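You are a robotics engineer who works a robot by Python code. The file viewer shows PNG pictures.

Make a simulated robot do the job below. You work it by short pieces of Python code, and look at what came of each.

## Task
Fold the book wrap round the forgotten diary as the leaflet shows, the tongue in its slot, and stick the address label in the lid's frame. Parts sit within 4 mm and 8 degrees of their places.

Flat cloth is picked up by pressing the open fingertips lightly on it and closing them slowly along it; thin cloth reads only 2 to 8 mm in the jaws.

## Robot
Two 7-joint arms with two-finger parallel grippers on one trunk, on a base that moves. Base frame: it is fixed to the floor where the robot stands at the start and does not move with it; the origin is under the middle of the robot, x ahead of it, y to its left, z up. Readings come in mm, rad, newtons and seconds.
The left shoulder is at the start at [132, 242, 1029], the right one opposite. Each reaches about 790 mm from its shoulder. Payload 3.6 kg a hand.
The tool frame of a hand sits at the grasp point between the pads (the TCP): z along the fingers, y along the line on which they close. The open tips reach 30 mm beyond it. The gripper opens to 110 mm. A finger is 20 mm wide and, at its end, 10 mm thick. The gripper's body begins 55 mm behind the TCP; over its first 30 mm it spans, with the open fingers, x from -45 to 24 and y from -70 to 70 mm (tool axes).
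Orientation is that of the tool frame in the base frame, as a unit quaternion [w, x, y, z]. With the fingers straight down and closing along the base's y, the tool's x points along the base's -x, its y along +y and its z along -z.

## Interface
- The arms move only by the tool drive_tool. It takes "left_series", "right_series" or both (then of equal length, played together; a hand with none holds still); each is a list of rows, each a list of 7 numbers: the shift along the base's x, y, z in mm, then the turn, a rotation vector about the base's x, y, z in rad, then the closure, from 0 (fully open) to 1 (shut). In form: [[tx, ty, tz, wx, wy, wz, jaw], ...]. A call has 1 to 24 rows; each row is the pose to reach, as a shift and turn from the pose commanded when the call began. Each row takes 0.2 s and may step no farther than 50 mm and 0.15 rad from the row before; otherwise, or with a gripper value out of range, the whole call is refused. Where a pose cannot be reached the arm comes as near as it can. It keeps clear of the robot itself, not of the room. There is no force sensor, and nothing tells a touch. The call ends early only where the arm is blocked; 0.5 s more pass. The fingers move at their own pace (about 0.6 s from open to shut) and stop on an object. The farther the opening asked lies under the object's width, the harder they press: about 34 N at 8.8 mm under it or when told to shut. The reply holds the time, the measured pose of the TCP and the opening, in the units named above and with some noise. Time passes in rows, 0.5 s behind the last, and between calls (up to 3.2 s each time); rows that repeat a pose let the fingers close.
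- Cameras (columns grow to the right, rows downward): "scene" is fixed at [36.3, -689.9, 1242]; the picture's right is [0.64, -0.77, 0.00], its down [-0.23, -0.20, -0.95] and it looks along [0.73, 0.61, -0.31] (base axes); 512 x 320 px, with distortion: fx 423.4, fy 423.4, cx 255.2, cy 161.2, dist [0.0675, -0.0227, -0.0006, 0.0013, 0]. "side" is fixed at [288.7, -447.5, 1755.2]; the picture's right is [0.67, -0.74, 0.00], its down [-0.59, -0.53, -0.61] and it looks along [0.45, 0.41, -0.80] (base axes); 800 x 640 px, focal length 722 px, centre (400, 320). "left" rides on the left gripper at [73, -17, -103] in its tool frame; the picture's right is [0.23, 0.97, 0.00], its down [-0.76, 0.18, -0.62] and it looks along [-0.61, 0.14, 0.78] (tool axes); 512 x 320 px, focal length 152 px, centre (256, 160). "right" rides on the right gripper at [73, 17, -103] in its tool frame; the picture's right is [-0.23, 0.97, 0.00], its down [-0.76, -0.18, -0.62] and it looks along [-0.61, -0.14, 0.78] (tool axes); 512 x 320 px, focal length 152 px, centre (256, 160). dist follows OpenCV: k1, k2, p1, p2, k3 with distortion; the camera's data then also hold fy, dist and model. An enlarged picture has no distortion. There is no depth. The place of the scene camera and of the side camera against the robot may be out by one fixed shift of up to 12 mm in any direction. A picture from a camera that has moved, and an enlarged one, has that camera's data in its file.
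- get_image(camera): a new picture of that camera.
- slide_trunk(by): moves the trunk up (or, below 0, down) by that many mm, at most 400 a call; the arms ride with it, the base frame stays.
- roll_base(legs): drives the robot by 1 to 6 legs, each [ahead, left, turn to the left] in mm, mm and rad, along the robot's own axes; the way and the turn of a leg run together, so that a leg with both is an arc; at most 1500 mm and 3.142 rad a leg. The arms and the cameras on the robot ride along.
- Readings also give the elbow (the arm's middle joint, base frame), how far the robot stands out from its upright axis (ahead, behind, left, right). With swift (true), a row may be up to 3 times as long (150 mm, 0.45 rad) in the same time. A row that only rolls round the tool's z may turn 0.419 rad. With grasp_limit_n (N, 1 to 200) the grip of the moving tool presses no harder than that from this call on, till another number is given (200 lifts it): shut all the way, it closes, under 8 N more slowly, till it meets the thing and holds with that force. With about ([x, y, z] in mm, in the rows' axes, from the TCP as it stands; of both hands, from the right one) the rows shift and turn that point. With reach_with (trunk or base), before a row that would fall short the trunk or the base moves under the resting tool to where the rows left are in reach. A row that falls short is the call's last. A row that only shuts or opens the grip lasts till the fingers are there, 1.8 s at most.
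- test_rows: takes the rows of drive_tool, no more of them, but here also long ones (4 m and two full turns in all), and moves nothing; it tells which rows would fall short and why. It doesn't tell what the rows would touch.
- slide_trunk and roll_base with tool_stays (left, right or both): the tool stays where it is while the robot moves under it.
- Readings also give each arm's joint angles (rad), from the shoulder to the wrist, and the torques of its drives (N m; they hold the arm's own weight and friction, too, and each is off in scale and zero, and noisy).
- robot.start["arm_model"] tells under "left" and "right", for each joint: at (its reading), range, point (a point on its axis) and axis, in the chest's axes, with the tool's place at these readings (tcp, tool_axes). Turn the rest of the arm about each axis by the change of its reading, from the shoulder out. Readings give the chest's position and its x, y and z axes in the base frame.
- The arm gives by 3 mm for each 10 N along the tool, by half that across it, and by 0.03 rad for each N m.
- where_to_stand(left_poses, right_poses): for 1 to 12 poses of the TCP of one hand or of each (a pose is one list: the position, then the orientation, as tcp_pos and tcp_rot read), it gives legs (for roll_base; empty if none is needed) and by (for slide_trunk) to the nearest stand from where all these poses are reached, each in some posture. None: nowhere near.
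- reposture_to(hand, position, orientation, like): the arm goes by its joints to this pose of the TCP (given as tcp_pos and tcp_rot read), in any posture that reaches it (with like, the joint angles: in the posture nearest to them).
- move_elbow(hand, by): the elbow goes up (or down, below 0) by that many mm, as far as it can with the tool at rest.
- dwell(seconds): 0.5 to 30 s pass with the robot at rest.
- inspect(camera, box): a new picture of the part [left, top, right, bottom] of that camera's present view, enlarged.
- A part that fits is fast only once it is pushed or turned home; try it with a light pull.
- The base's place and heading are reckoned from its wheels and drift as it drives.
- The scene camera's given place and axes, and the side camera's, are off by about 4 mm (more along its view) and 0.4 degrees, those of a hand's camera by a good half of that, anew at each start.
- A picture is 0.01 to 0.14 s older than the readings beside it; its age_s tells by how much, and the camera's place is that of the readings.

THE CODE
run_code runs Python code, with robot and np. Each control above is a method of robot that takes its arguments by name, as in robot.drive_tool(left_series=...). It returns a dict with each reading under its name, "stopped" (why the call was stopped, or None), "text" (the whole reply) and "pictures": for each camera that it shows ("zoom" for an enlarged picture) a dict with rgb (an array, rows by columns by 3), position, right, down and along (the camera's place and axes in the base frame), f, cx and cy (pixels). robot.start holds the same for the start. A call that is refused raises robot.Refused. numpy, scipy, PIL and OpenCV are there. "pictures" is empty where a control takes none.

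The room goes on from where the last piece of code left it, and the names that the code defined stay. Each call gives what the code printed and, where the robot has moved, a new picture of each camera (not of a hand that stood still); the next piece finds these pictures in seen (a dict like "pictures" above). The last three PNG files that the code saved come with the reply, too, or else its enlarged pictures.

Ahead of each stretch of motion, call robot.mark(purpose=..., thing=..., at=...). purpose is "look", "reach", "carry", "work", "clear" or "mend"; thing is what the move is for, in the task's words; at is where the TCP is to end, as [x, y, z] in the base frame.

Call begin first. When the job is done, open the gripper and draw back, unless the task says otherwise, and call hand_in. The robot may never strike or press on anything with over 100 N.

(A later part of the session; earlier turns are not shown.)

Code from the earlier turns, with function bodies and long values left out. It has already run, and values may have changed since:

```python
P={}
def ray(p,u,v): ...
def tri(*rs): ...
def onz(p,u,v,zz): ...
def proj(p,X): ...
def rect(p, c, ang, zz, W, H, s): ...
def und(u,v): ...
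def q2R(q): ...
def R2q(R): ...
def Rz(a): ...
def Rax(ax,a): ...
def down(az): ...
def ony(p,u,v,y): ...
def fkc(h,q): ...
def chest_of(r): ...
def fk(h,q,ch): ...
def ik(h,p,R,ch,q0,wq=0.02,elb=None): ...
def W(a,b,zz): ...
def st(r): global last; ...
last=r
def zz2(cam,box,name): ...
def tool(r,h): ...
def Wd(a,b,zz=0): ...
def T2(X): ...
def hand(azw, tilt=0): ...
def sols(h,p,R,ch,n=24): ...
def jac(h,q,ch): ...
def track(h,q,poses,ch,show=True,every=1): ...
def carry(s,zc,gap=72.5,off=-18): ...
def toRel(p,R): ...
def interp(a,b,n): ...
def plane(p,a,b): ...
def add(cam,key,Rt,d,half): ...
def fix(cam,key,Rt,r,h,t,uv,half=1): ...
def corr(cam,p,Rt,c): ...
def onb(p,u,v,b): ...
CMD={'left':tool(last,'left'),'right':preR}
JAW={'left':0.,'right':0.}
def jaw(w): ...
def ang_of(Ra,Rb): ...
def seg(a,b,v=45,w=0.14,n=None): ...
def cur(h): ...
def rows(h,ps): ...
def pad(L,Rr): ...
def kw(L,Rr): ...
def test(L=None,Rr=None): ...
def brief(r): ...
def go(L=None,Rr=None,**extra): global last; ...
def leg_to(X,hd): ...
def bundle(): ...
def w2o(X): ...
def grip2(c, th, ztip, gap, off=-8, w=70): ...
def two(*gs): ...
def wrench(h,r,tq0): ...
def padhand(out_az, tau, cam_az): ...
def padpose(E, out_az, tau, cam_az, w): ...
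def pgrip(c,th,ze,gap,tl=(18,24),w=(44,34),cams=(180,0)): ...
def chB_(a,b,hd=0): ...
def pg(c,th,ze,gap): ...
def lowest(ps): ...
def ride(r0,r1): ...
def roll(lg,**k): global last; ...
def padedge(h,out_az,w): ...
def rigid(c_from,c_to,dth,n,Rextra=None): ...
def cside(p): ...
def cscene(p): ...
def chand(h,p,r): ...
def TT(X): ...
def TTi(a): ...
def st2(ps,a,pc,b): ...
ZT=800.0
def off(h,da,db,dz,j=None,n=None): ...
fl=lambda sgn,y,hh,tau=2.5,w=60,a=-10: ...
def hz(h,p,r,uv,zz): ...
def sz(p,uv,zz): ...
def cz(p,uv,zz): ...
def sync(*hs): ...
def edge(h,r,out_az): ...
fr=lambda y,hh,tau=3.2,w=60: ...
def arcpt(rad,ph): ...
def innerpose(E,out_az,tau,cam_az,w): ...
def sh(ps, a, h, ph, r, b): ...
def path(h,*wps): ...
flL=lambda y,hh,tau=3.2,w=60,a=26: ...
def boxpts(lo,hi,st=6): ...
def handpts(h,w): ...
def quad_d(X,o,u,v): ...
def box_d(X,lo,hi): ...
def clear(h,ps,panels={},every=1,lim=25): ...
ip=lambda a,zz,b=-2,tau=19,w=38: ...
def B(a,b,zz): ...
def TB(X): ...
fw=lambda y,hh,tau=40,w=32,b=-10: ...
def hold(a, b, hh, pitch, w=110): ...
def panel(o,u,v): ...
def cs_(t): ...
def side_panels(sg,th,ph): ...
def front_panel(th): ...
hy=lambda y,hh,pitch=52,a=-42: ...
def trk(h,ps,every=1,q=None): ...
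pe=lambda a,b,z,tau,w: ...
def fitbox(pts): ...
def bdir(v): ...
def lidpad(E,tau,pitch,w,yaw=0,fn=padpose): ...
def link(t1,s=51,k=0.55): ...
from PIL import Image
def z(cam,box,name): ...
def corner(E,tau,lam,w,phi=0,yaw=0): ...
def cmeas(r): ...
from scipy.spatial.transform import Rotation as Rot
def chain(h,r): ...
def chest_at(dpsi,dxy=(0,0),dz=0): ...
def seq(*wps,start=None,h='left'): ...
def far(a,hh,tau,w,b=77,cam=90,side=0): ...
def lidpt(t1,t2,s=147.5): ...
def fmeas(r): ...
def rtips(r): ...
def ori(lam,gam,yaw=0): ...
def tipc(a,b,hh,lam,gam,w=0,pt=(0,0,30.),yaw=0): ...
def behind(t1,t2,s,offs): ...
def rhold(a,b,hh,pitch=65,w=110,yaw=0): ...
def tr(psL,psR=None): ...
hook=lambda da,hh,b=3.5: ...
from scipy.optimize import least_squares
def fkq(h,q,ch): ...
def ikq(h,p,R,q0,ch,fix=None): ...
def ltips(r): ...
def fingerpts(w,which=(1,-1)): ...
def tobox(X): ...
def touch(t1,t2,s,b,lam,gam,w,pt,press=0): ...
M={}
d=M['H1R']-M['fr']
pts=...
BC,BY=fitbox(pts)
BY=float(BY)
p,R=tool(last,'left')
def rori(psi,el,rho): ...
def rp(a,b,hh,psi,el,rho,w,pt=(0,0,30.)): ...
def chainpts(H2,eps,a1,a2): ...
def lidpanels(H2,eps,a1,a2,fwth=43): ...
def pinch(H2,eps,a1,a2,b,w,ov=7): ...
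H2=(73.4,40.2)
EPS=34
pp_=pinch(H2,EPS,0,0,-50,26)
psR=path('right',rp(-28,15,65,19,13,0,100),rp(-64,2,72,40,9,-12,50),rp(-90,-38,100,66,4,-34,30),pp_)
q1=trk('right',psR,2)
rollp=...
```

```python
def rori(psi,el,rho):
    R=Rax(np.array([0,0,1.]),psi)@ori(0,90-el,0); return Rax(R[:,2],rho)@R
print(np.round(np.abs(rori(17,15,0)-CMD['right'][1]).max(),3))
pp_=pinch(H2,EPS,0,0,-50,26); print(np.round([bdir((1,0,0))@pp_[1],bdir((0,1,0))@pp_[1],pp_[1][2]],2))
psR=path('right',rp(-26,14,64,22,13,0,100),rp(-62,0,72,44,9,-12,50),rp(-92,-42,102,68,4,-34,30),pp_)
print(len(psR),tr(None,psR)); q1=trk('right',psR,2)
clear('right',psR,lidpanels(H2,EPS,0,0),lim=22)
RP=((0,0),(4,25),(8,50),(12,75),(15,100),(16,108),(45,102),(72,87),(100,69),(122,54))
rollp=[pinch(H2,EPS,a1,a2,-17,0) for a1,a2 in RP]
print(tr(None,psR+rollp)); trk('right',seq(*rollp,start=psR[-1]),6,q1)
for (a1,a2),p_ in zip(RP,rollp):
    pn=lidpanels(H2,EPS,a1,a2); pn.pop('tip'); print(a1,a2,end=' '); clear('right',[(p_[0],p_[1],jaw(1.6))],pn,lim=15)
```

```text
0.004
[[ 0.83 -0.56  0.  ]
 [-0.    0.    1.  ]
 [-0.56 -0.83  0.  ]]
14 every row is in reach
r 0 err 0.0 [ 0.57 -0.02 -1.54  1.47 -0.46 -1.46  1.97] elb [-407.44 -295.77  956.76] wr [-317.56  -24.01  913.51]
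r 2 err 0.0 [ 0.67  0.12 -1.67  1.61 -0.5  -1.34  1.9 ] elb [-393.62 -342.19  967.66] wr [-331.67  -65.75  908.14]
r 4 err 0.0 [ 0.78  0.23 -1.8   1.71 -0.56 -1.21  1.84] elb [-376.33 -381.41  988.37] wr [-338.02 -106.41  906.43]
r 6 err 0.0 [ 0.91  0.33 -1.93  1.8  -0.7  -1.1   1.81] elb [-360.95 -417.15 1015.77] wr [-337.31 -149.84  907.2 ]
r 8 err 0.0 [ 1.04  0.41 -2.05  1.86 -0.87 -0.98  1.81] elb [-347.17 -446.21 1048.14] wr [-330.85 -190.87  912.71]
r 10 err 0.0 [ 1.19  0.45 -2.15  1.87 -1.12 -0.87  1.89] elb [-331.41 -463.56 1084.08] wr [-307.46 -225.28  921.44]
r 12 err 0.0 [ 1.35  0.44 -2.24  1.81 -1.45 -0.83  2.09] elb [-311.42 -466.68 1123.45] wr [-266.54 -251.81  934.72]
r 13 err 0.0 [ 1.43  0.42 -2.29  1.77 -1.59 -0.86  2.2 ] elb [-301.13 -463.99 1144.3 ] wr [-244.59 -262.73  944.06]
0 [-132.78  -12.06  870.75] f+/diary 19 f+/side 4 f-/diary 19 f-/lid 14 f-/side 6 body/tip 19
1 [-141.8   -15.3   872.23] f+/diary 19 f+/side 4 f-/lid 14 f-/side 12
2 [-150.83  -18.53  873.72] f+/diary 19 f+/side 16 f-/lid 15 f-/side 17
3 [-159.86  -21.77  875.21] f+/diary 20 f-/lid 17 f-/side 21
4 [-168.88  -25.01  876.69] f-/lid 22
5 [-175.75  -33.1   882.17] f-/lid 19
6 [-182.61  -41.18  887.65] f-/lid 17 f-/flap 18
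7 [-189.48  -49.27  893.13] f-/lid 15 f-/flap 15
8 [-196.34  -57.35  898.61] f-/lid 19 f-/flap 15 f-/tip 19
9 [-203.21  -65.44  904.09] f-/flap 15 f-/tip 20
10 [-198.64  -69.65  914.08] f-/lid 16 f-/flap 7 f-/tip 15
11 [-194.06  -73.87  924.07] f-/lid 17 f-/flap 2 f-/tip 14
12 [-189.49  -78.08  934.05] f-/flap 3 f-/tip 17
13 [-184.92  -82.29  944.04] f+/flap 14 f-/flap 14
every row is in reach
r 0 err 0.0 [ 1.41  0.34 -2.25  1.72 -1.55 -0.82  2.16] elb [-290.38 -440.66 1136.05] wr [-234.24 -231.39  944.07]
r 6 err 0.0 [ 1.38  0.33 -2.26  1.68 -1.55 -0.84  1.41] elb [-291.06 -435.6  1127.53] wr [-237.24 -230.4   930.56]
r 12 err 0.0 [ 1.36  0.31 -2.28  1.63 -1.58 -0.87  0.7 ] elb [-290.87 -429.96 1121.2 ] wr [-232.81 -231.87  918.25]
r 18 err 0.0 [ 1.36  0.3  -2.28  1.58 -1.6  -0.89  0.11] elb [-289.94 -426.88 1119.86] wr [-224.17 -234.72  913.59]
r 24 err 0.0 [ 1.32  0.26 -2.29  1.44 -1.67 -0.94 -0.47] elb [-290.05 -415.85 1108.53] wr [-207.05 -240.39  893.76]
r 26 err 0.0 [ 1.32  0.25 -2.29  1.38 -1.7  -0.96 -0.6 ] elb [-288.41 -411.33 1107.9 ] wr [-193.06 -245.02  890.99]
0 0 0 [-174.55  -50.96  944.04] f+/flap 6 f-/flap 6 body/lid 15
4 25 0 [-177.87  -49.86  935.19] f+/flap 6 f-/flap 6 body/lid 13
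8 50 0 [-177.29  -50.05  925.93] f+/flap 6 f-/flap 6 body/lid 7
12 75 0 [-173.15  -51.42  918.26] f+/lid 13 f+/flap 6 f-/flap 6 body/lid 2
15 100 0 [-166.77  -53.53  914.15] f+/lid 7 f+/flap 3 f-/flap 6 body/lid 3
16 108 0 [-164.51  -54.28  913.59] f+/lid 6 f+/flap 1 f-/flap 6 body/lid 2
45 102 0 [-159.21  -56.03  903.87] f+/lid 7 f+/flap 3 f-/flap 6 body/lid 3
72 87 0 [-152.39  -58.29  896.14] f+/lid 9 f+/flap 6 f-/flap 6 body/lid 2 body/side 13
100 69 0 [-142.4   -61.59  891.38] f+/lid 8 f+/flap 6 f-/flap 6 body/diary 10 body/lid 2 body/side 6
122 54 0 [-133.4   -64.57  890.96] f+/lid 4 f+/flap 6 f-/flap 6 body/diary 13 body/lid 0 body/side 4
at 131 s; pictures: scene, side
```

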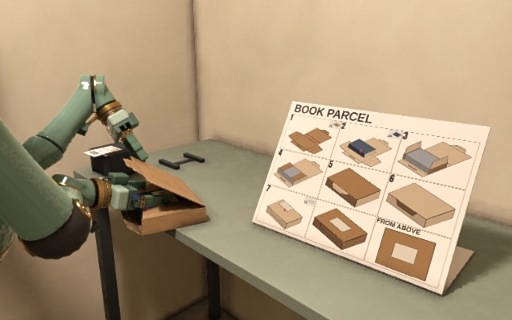

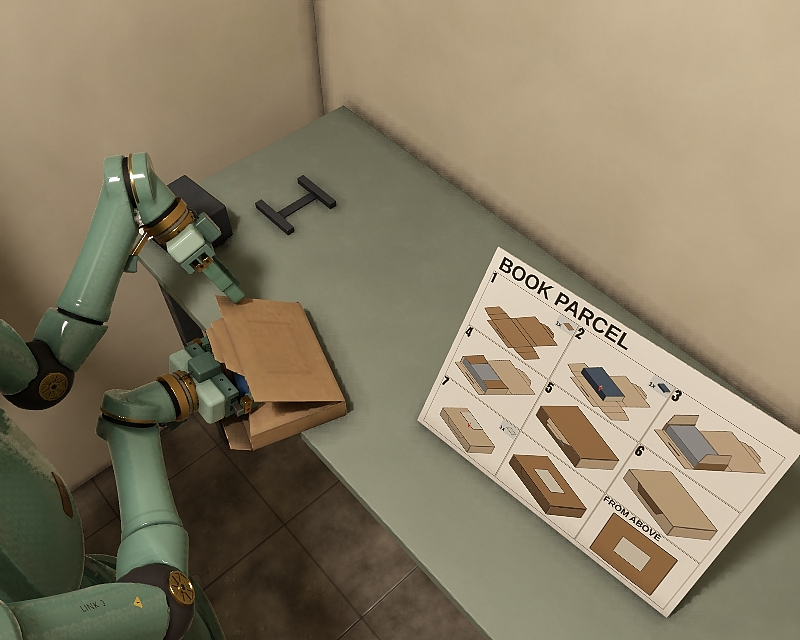

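```python
pp_=pinch(H2,EPS,0,0,-58,28)
psR=path('right',rp(-26,14,65,22,13,0,100),rp(-64,0,73,44,9,-12,50),rp(-98,-52,106,70,4,-36,30),pp_)
print(len(psR),tr(None,psR))
clear('right',psR[8:],lidpanels(H2,EPS,0,0),lim=18)
robot.mark(purpose='reach',thing='the tongue',at=list(map(float,psR[-1][0])))
r=go(None,psR)
P['s']=zz2('side',[180,270,360,460],'b.png')
P['c']=zz2('scene',[90,130,230,240],'c.png')
P['r']=zz2('right',[106,50,406,238],'a.png')
```

```text
14 every row is in reach
0 [-203.15  -63.85  902.01] f-/flap 14
1 [-211.24  -73.71  908.09] 
2 [-205.29  -77.76  917.08] f-/flap 13
3 [-199.33  -81.8   926.07] f-/flap 10
4 [-193.38  -85.84  935.05] f-/flap 11
5 [-187.43  -89.88  944.04] 
left tcp [-73.07  93.39 926.3 ] dev [0.06 0.19 0.82] rot dev 0.3 w 44.1 [ 0.37 -0.19  0.46  2.03  2.38  2.7   1.72] elb [-361.01  109.08  943.4 ]
right tcp [-188.27  -89.41  943.7 ] dev [-0.84  0.47 -0.34] rot dev 1.1 w 28.0 [ 1.43  0.46 -2.28  1.79 -1.67 -0.82  2.23] elb [-308.96 -472.12 1146.7 ]
at 134 s; pictures: scene, right, side, b.png, c.png, a.png
```

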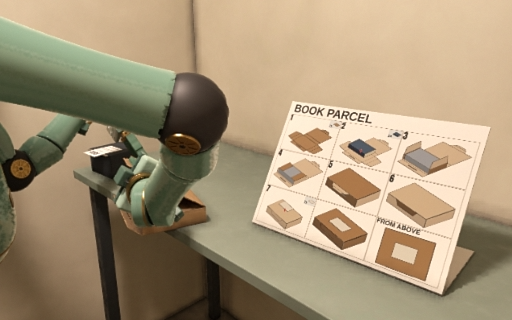

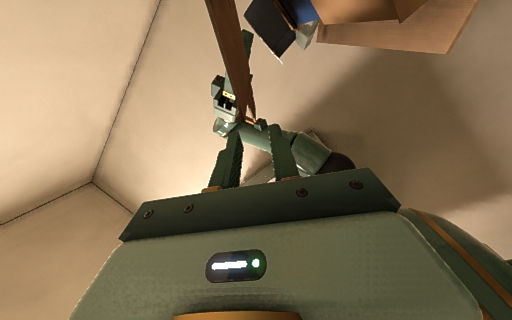

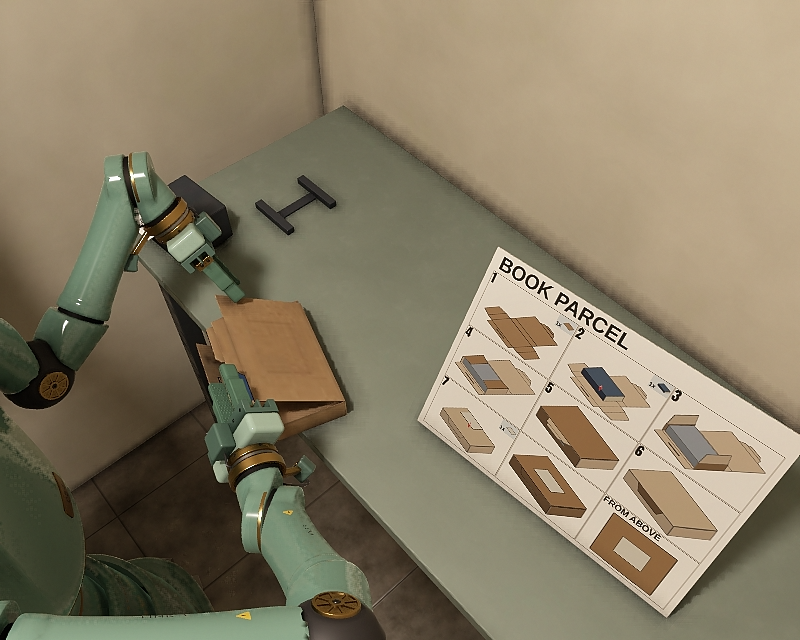

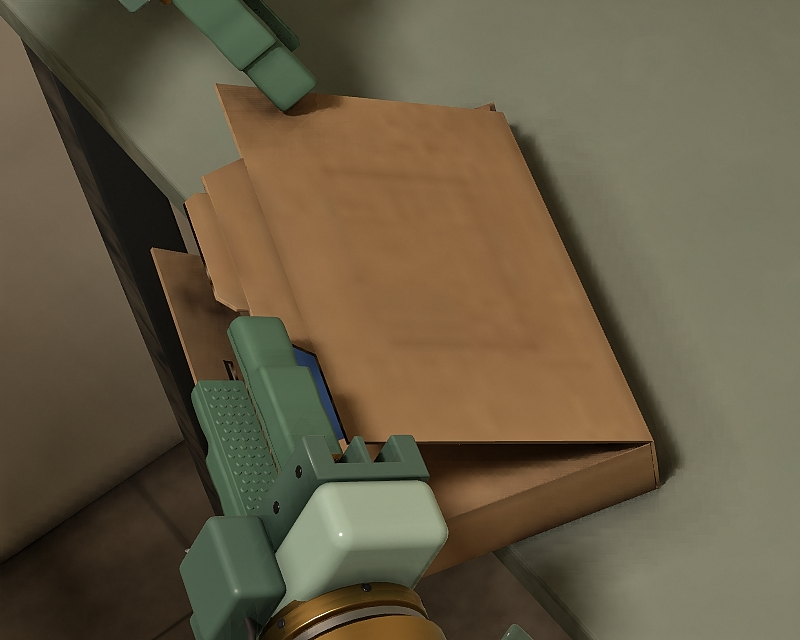

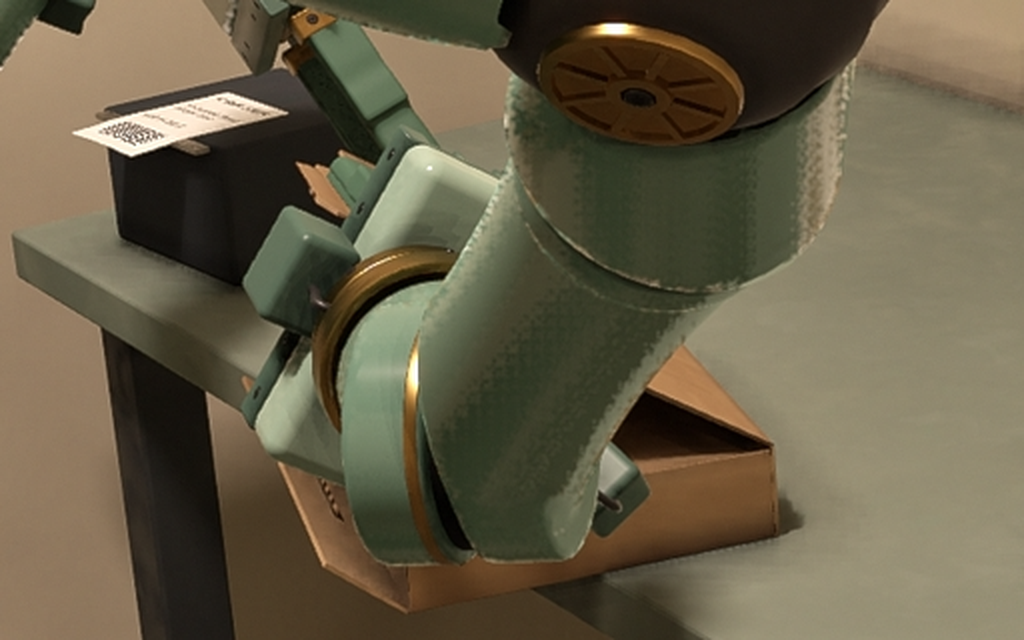

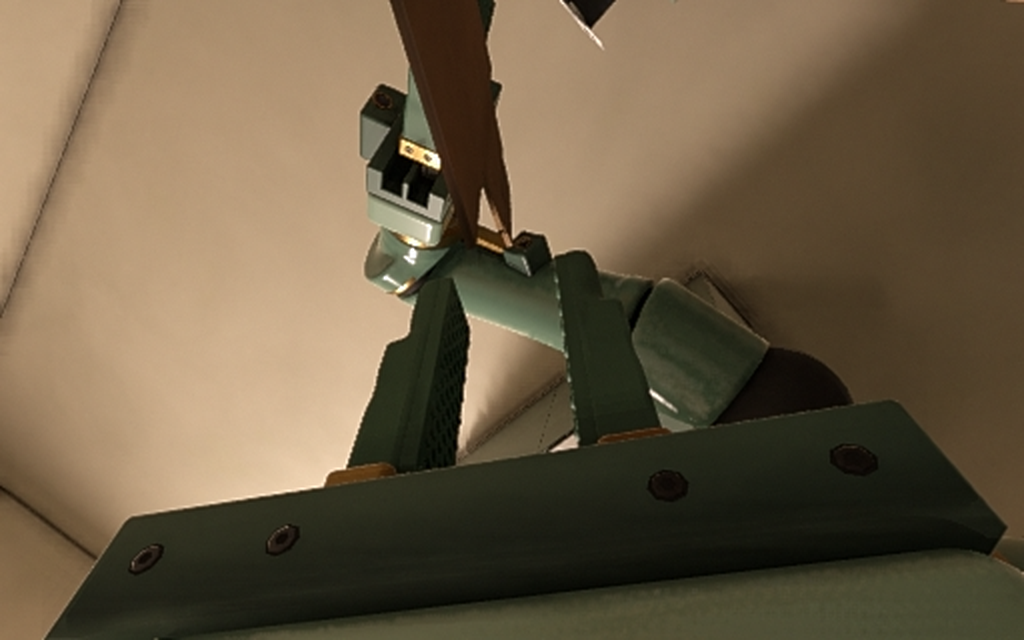

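```python
def sproj(p,X):
    X=np.array(X,float); s=least_squares(lambda uv:sz(p,uv,X[2])[:2]-X[:2],[400,320]); return s.x
def hproj(h,p,r,X):
    # X table frame
    X=np.array(X,float); a0=np.array([512.,320.])
    def f(uv):
        A=hz(h,p,r,uv,X[2]-30); Bq=hz(h,p,r,uv,X[2]+30); d=(Bq-A)/np.linalg.norm(Bq-A); v=X-A; return v-d*(v@d)
    return least_squares(f,a0).x
from PIL import ImageDraw
def overlay(name,uvs,out,col='red'):
    im=Image.open(name).convert('RGB'); d=ImageDraw.Draw(im)
    for u,v in uvs: d.line([(u-5,v),(u+5,v)],fill=col); d.line([(u,v-5),(u,v+5)],fill=col)
    im.save(out)
P['s']=zz2('side',[190,310,290,410],'b.png')
p,R=tool(last,'right')
fp=[T2(p+R@np.array([x,y,30.])) for x in (-10,10) for y in (14,-14,-24)]
Pp,K,E,_=chainpts(H2,EPS,0,0)
tp=[B(X_[0],b_,ZT+X_[1]+0.8) for X_,bs in ((Pp,(-99.6,-54,54,99.6)),(K,(-42,42,32,-32)),(E,(-26,26))) for b_ in bs]
overlay('b.png',[sproj(P['s'],X) for X in fp+tp],'b.png')
P['r']=zz2('right',[206,80,306,142],'a.png')
overlay('a.png',[hproj('right',P['r'],last,X) for X in fp+tp],'a.png')
print(P['s']['rgb'].shape)
```

```text
(640, 800, 3)
at 134 s; pictures: b.png, a.png
```

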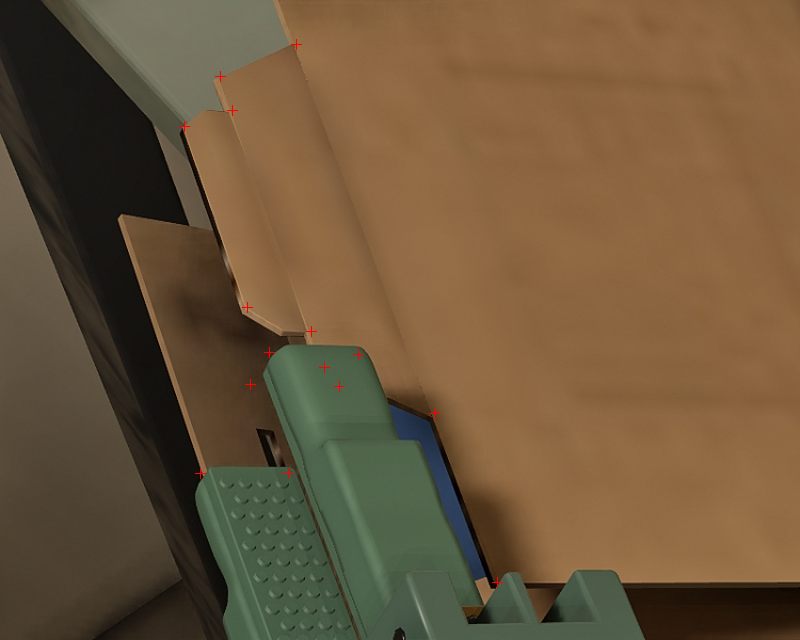

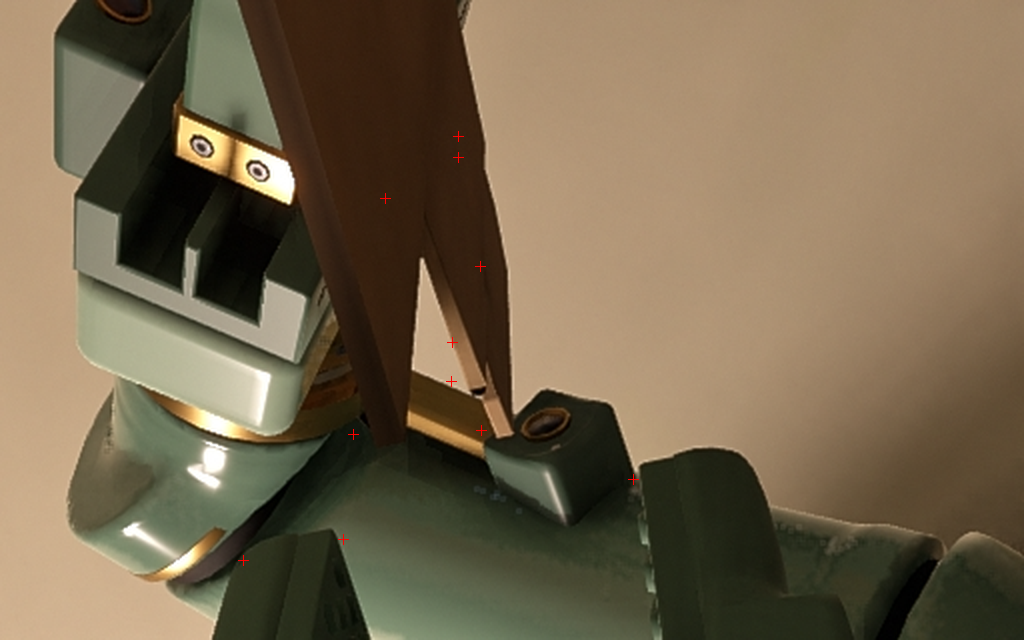

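```python
H2=(73.0,40.0); EPS=33.7
ps=path('right',pinch(H2,EPS,0,0,-30,20),pinch(H2,EPS,0,0,-21.5,14))
ps+=[pinch(H2,EPS,0,0,-21.5,0)]
robot.mark(purpose='reach',thing='the tongue',at=list(map(float,ps[-1][0])))
r=go(None,ps,grasp_limit_n=200)
P['s']=zz2('side',[190,310,290,410],'b.png')
P['r']=zz2('right',[186,70,326,158],'a.png')
p,R=tool(last,'right'); print(tobox(np.array([p+R@np.array([0,0,30.])])), chainpts(H2,EPS,0,0))
```

```text
left tcp [-73.36  93.26 926.3 ] dev [-0.23  0.06  0.82] rot dev 0.3 w 44.1 [ 0.37 -0.19  0.45  2.03  2.38  2.7   1.72] elb [-361.01  109.08  943.4 ]
right tcp [-177.44  -53.58  943.3 ] dev [-0.58  1.36  0.27] rot dev 0.7 w 0.9 [ 1.39  0.38 -2.22  1.72 -1.62 -0.78  2.18] elb [-294.94 -449.23 1128.7 ]
[[-82.85 -20.39 143.36]] (array([-49.88, 121.95]), array([-68.18, 134.16]), array([-79.  , 141.37]), array([-0.83,  0.55]))
at 135 s; pictures: scene, right, side, b.png, a.png
```

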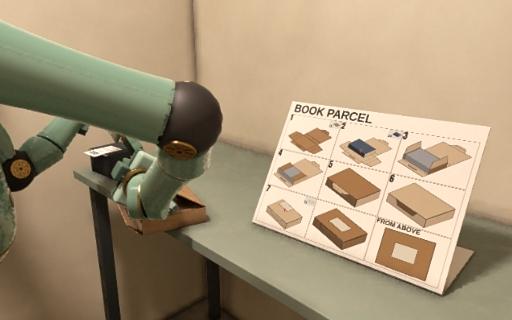

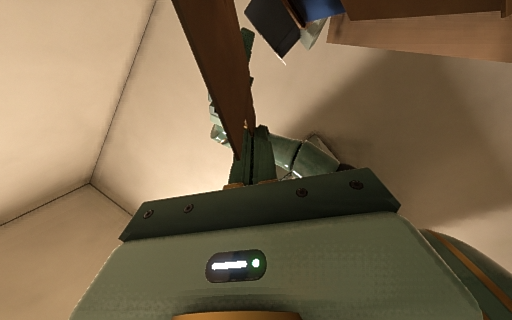

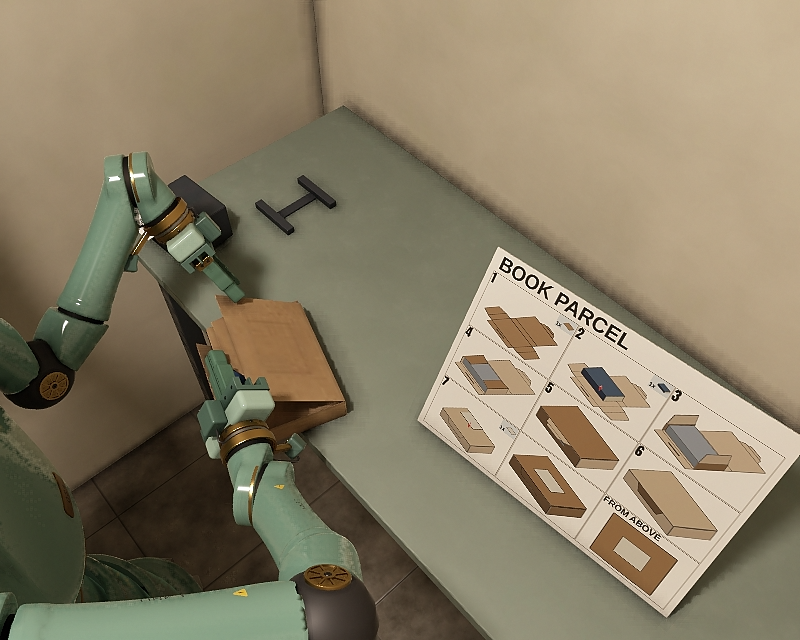

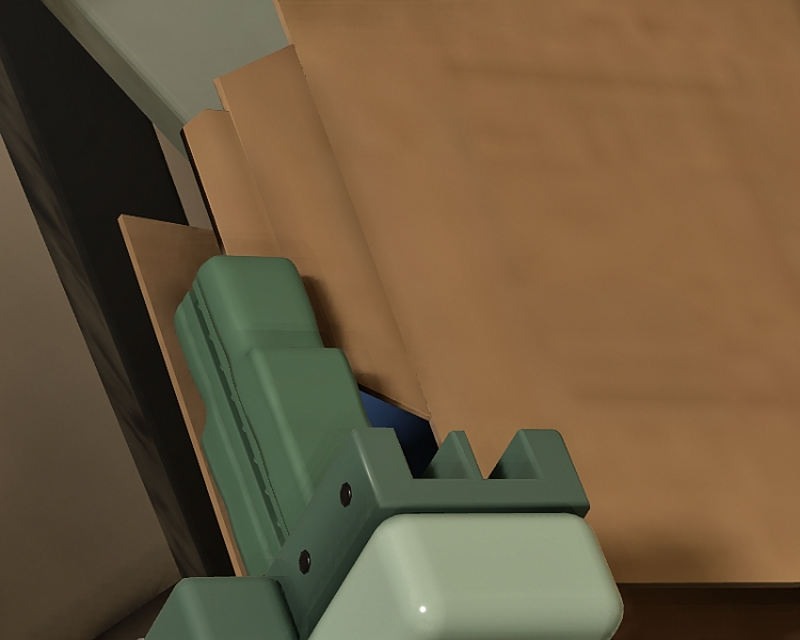

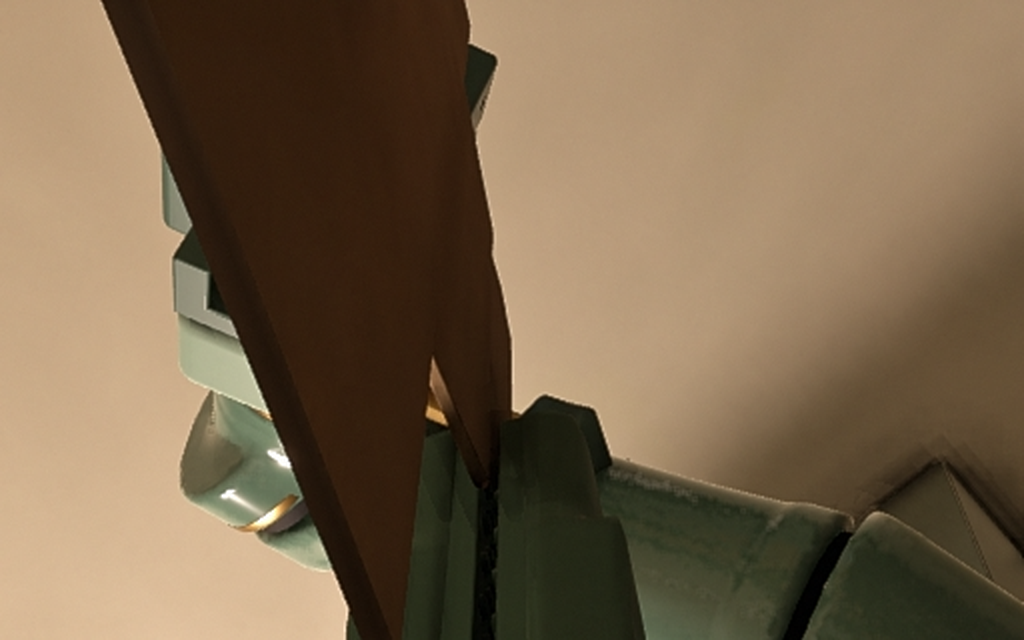

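```python
def rollrows(keys,step=7.9):
    out=[]
    for (a,b),(c,d) in zip(keys[:-1],keys[1:]):
        n=int(np.ceil(max(abs(c+d-a-b)/step,abs(c-a)/16)))
        out+=[pinch(H2,EPS,a+(c-a)*i/n,b+(d-b)*i/n,-21.5,0) for i in range(1,n+1)]
    return out
ps=rollrows([(0,0),(14,110)],13.9)
try: print(len(ps),tr(None,ps))
except Exception as e: print(e)
robot.mark(purpose='work',thing='the tongue',at=list(map(float,ps[-1][0])))
try:
    r=go(None,ps)
except robot.Refused as e:
    print('refused',e); ps=rollrows([(0,0),(14,110)],8.3); r=go(None,ps)
P['s']=zz2('side',[180,290,330,440],'b.png')
P['r']=zz2('right',[156,50,356,175],'a.png')
print(last['right_joint torques'])
```

```text
9 every row is in reach
refused row 1 steps farther than a row can; nothing moved
left tcp [-73.62  93.83 927.6 ] dev [-0.49  0.64  2.12] rot dev 0.4 w 44.1 [ 0.37 -0.19  0.46  2.03  2.38  2.7   1.72] elb [-358.59  106.    941.8 ]
right tcp [-166.71  -58.45  912.7 ] dev [-0.28 -0.06 -0.67] rot dev 0.5 w 0.9 [ 1.29  0.36 -2.17  1.61 -1.74 -0.78  0.1 ] elb [-305.93 -444.79 1105.  ]
[13.39, -1.29, 8.21, 0.49, -0.17, -1.67, 0.03]
at 139 s; pictures: scene, right, side, b.png, a.png
```

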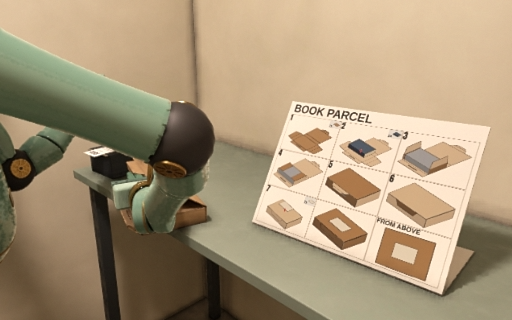

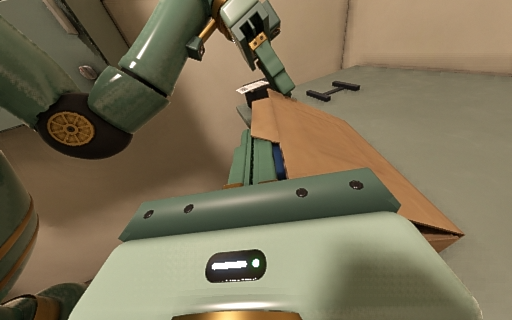

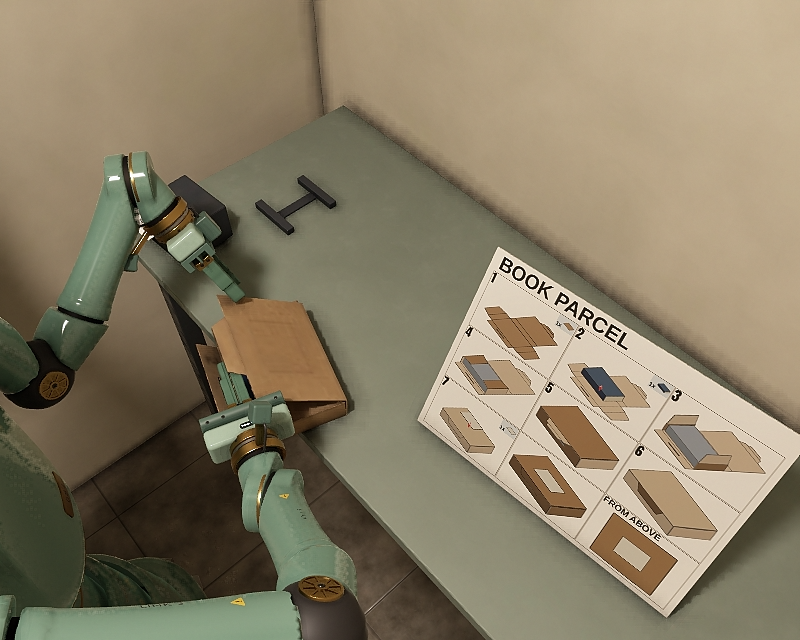

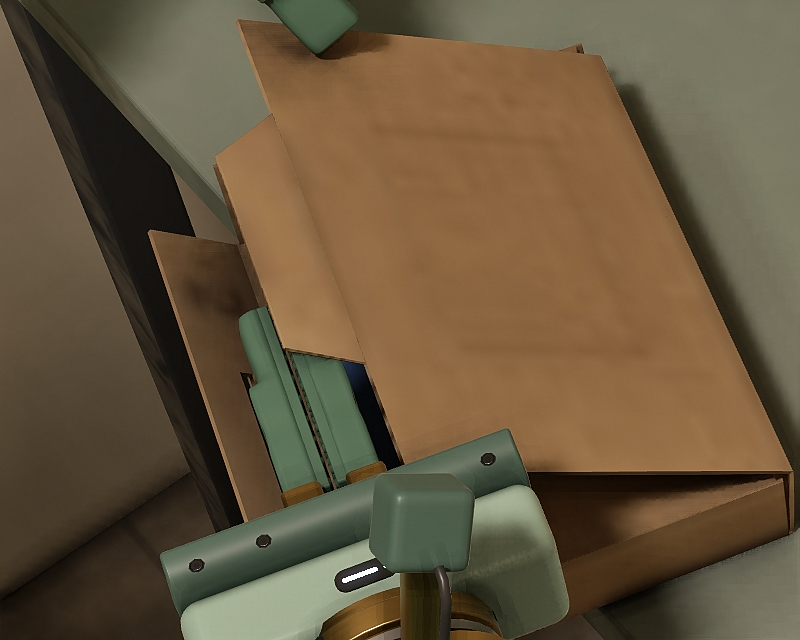

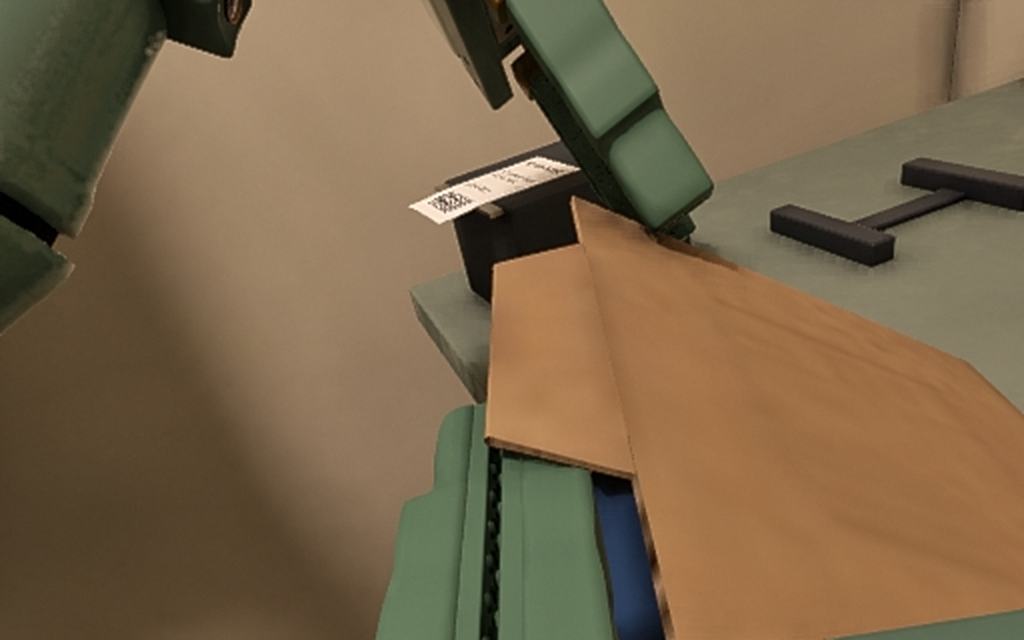

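```python
for n,a_,b_ in [('kneeR',(286,349),(485,438)),('rootR',(363,363),(635,476)),('kneeL',(214,161),(495,265)),('rootL',(274,113),(581,243)),('FL',(237,20),(571,196))]:
    o=sh(P['s'],a_,'right',P['r'],last,b_); print(n,o[1],TB(o[0]))
p,R=tool(last,'right'); print(tobox(np.array([p+R@np.array([0,0,30.]),p+R@np.array([10,0,30.])])), chainpts(H2,EPS,14,110))
```

```text
kneeR 1.9 [-70.94 -45.42 929.96]
rootR 1.4 [-49.55 -55.05 923.39]
kneeL 1.0 [-71.5   38.18 928.55]
rootL 2.2 [-48.84  53.59 924.03]
FL 1.7 [-49.03  98.25 924.05]
[[-70.75 -21.65 112.44]
 [-70.78 -21.56 122.44]] (array([-49.88, 121.95]), array([-70.59, 129.37]), array([-70.52, 116.37]), array([ 0.01, -1.  ]))
at 139 s; pictures: none, as the robot has not moved
```

```python
H2=(73.3,40.2); EPS=33.7
ps=rollrows([(14,110),(45,103),(72,88),(100,70),(123,54)],7.9)
print(len(ps),tr(None,ps))
r=go(None,ps)
P['s']=zz2('side',[180,290,330,440],'b.png')
P['r']=zz2('right',[156,50,356,175],'a.png')
print(last['right_joint torques'])
p,R=tool(last,'right'); print(tobox(np.array([p+R@np.array([0,0,30.]),p+R@np.array([10,0,30.])])), chainpts(H2,EPS,123,54))
```

```text
10 every row is in reach
left tcp [-73.84  94.01 927.9 ] dev [-0.7   0.82  2.42] rot dev 0.4 w 44.1 [ 0.37 -0.19  0.46  2.03  2.38  2.7   1.72] elb [-358.59  106.    941.8 ]
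right tcp [-136.13  -68.99  891.  ] dev [-1.49 -0.09  0.41] rot dev 0.5 w 0.9 [ 1.24  0.32 -2.15  1.4  -1.88 -0.86 -0.61] elb [-303.29 -426.74 1092.1 ]
[14.94, 0.18, 8.28, -0.29, 0.53, -1.02, 0.16]
[[-38.36 -22.06  90.94]
 [-46.43 -22.03  96.84]] (array([-49.58, 122.15]), array([-49.85, 100.15]), array([-39.43,  92.38]), array([ 0.8, -0.6]))
at 141 s; pictures: scene, right, side, b.png, a.png
```

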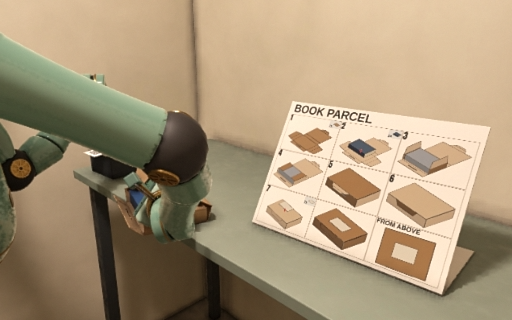

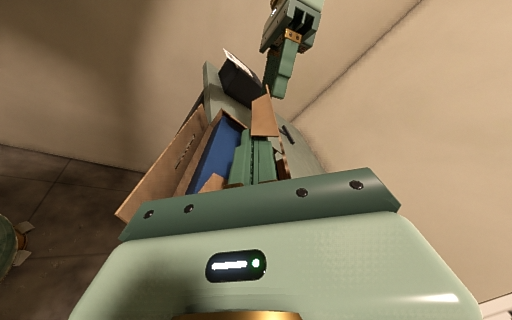

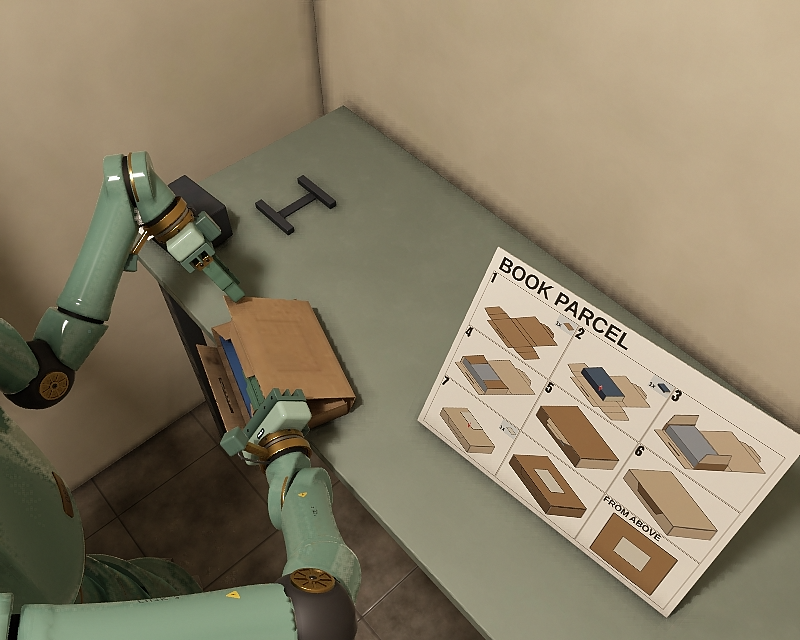

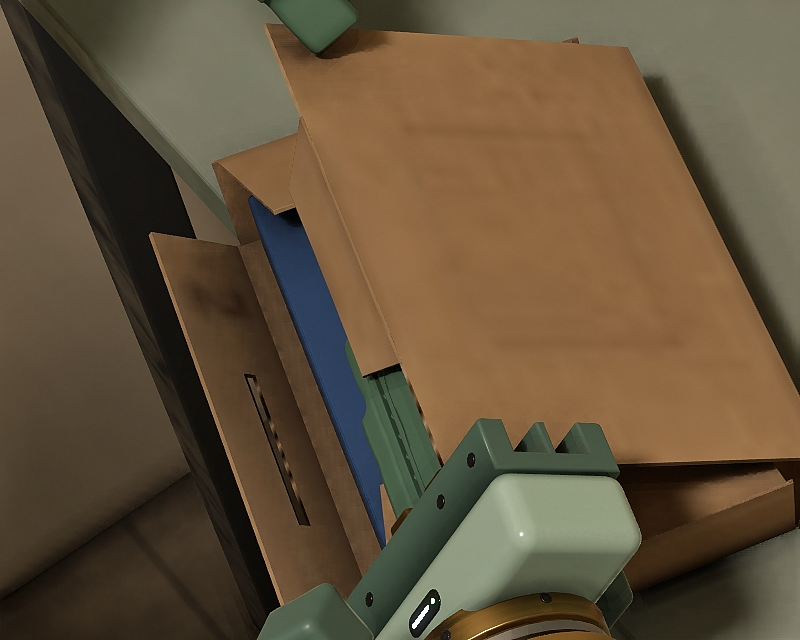

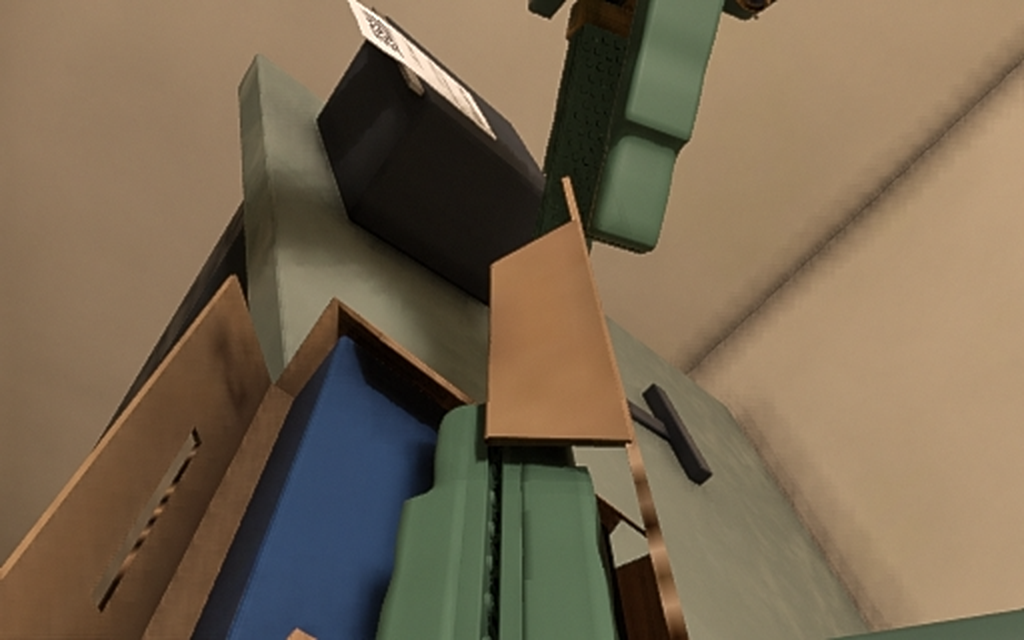

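```python
Mm={}
for n,a_,b_ in [('kneeR',(365,375),(487,440)),('rootR',(401,365),(630,442)),('kneeL',(290,181),(491,264)),('rootL',(301,119),(577,220)),('FL',(267,24),(566,179))]:
    o=sh(P['s'],a_,'right',P['r'],last,b_); Mm[n]=TB(o[0]); print(n,o[1],TB(o[0]))
print(TB(sz(P['s'],(627,47),839.5)), TB(sz(P['s'],(150,234),829)), TB(sz(P['s'],(213,161),837.5)), TB(sz(P['s'],(274,212),846)))
p,R=tool(last,'left'); print(tobox(np.array([p+R@np.array([x,y,30.]) for x,y in ((10,-22),(10,-32))])))
```

```text
kneeR 1.3 [-49.06 -40.31 896.21]
rootR 1.4 [-37.99 -54.71 916.03]
kneeL 1.6 [-50.21  45.83 896.6 ]
rootL 1.1 [-39.78  53.4  917.25]
FL 1.4 [-39.24  99.26 916.59]
[ 87.34  99.77 839.5 ] [-99.97  95.84 829.  ] [-70.23 112.19 837.5 ] [-56.15  73.96 846.  ]
[[-27.93  88.04 110.4 ]
 [-28.22  79.2  115.07]]
at 141 s; pictures: none, as the robot has not moved
```

```python
def shiftb(h,da,db,dh,j=None):
    return (CMD[h][0]+bdir((da,db,dh)),CMD[h][1],JAW[h] if j is None else j)
ps=[shiftb('right',5,0,-1.5),shiftb('right',10.5,0,-3)]
r=go(None,ps)
P['s']=zz2('side',[180,290,330,440],'b.png')
P['r']=zz2('right',[156,50,356,175],'a.png')
```

```text
left tcp [-73.73  93.92 928.  ] dev [-0.6   0.73  2.52] rot dev 0.4 w 44.1 [ 0.37 -0.19  0.46  2.03  2.38  2.7   1.72] elb [-358.59  106.    941.8 ]
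right tcp [-127.31  -71.74  886.1 ] dev [-2.65  0.46 -1.49] rot dev 0.5 w 0.9 [ 1.25  0.3  -2.16  1.34 -1.9  -0.89 -0.55] elb [-304.23 -422.32 1089.3 ]
at 142 s; pictures: scene, right, side, b.png, a.png
```

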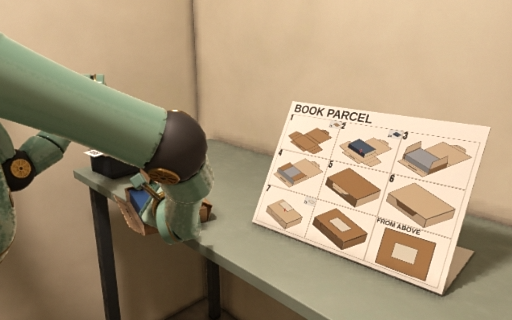

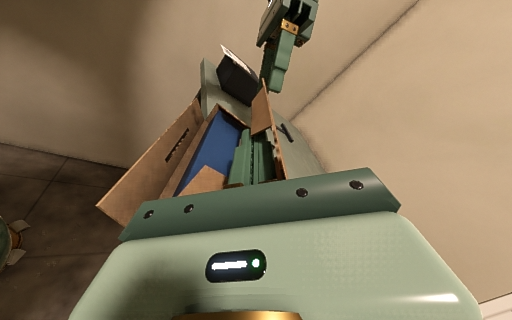

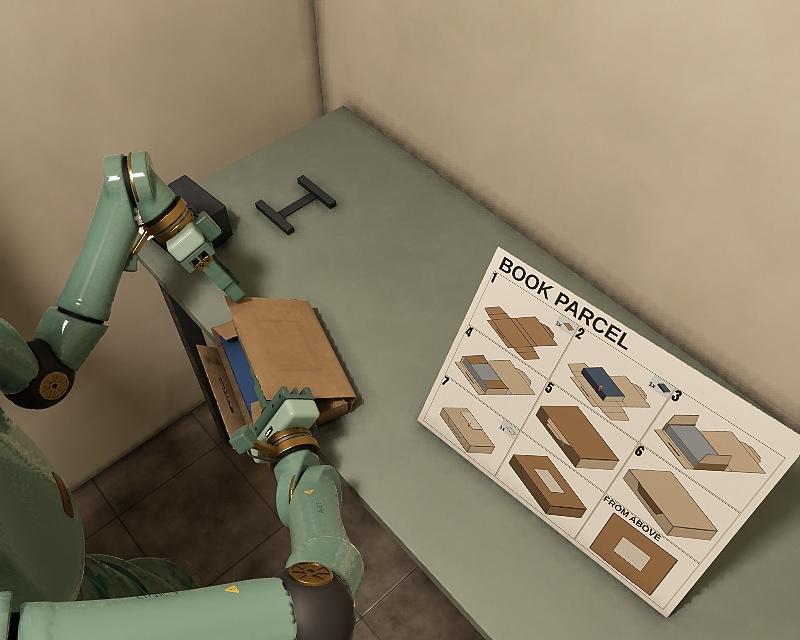

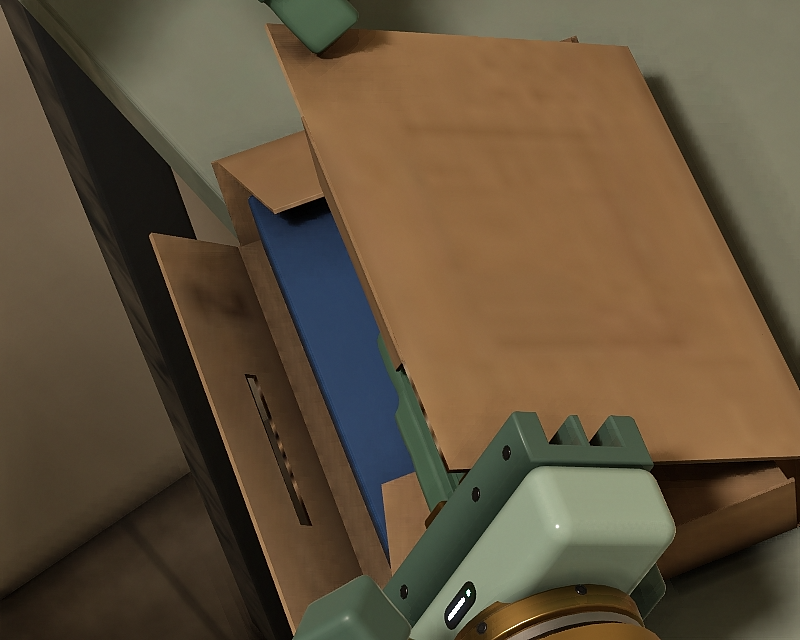

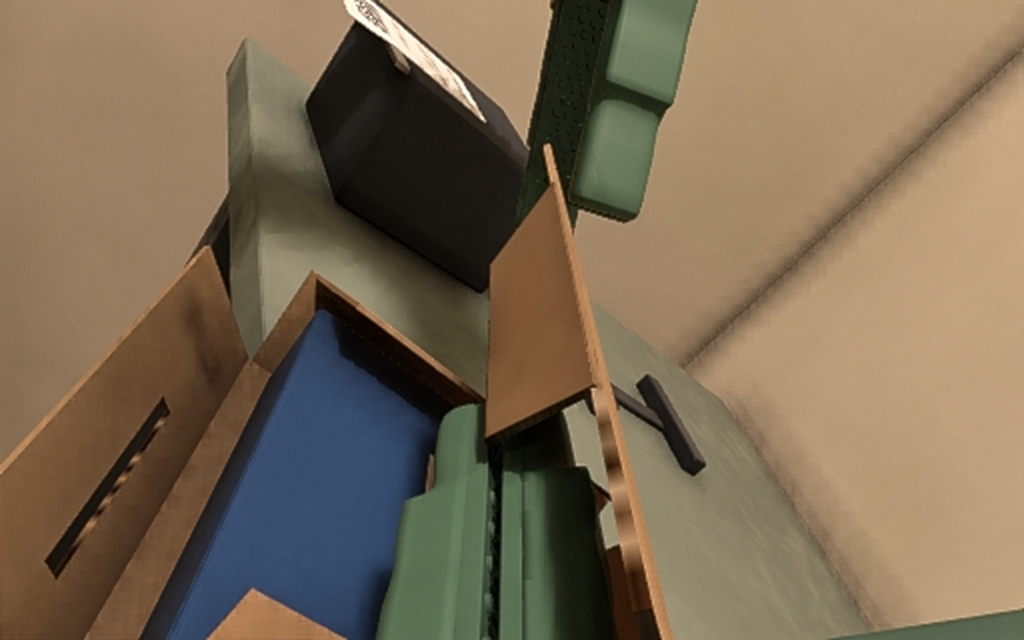

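```python
def blend(p0,p1,n):
    rv=Rot.from_matrix(p1[1]@p0[1].T).as_rotvec()
    return [(p0[0]+(p1[0]-p0[0])*i/n,Rot.from_rotvec(rv*i/n).as_matrix()@p0[1],p0[2]+(p1[2]-p0[2])*i/n) for i in range(1,n+1)]
cur_=(CMD['right'][0],CMD['right'][1],1.0)
k1=pinch((80,39.6),32.8,92,54,-21.5,0); k2=pinch((75,40.1),33.7,64,54,-21.5,0)
ps=blend(cur_,k1,4)+blend(k1,k2,4)
ps+=[(k2[0],k2[1],jaw(12)),pinch((75,40.1),33.7,64,54,-38,16),pinch((75,40.1),33.7,62,54,-62,22)]
print(tr(None,ps))
robot.mark(purpose='clear',thing='the tongue',at=list(map(float,ps[-1][0])))
r=go(None,ps)
P['s']=zz2('side',[180,290,330,440],'b.png')
P['r']=zz2('right',[156,50,356,175],'a.png')
```

```text
every row is in reach
left tcp [-73.28  93.47 925.3 ] dev [-0.15  0.27 -0.18] rot dev 0.3 w 44.2 [ 0.37 -0.19  0.46  2.03  2.38  2.7   1.72] elb [-359.24  108.55  938.7 ]
right tcp [-177.63  -96.4   895.1 ] dev [ 0.46  0.78 -0.66] rot dev 0.8 w 21.9 [ 1.3   0.43 -2.24  1.61 -1.77 -0.87  0.29] elb [-316.14 -459.46 1104.7 ]
at 145 s; pictures: scene, right, side, b.png, a.png
```

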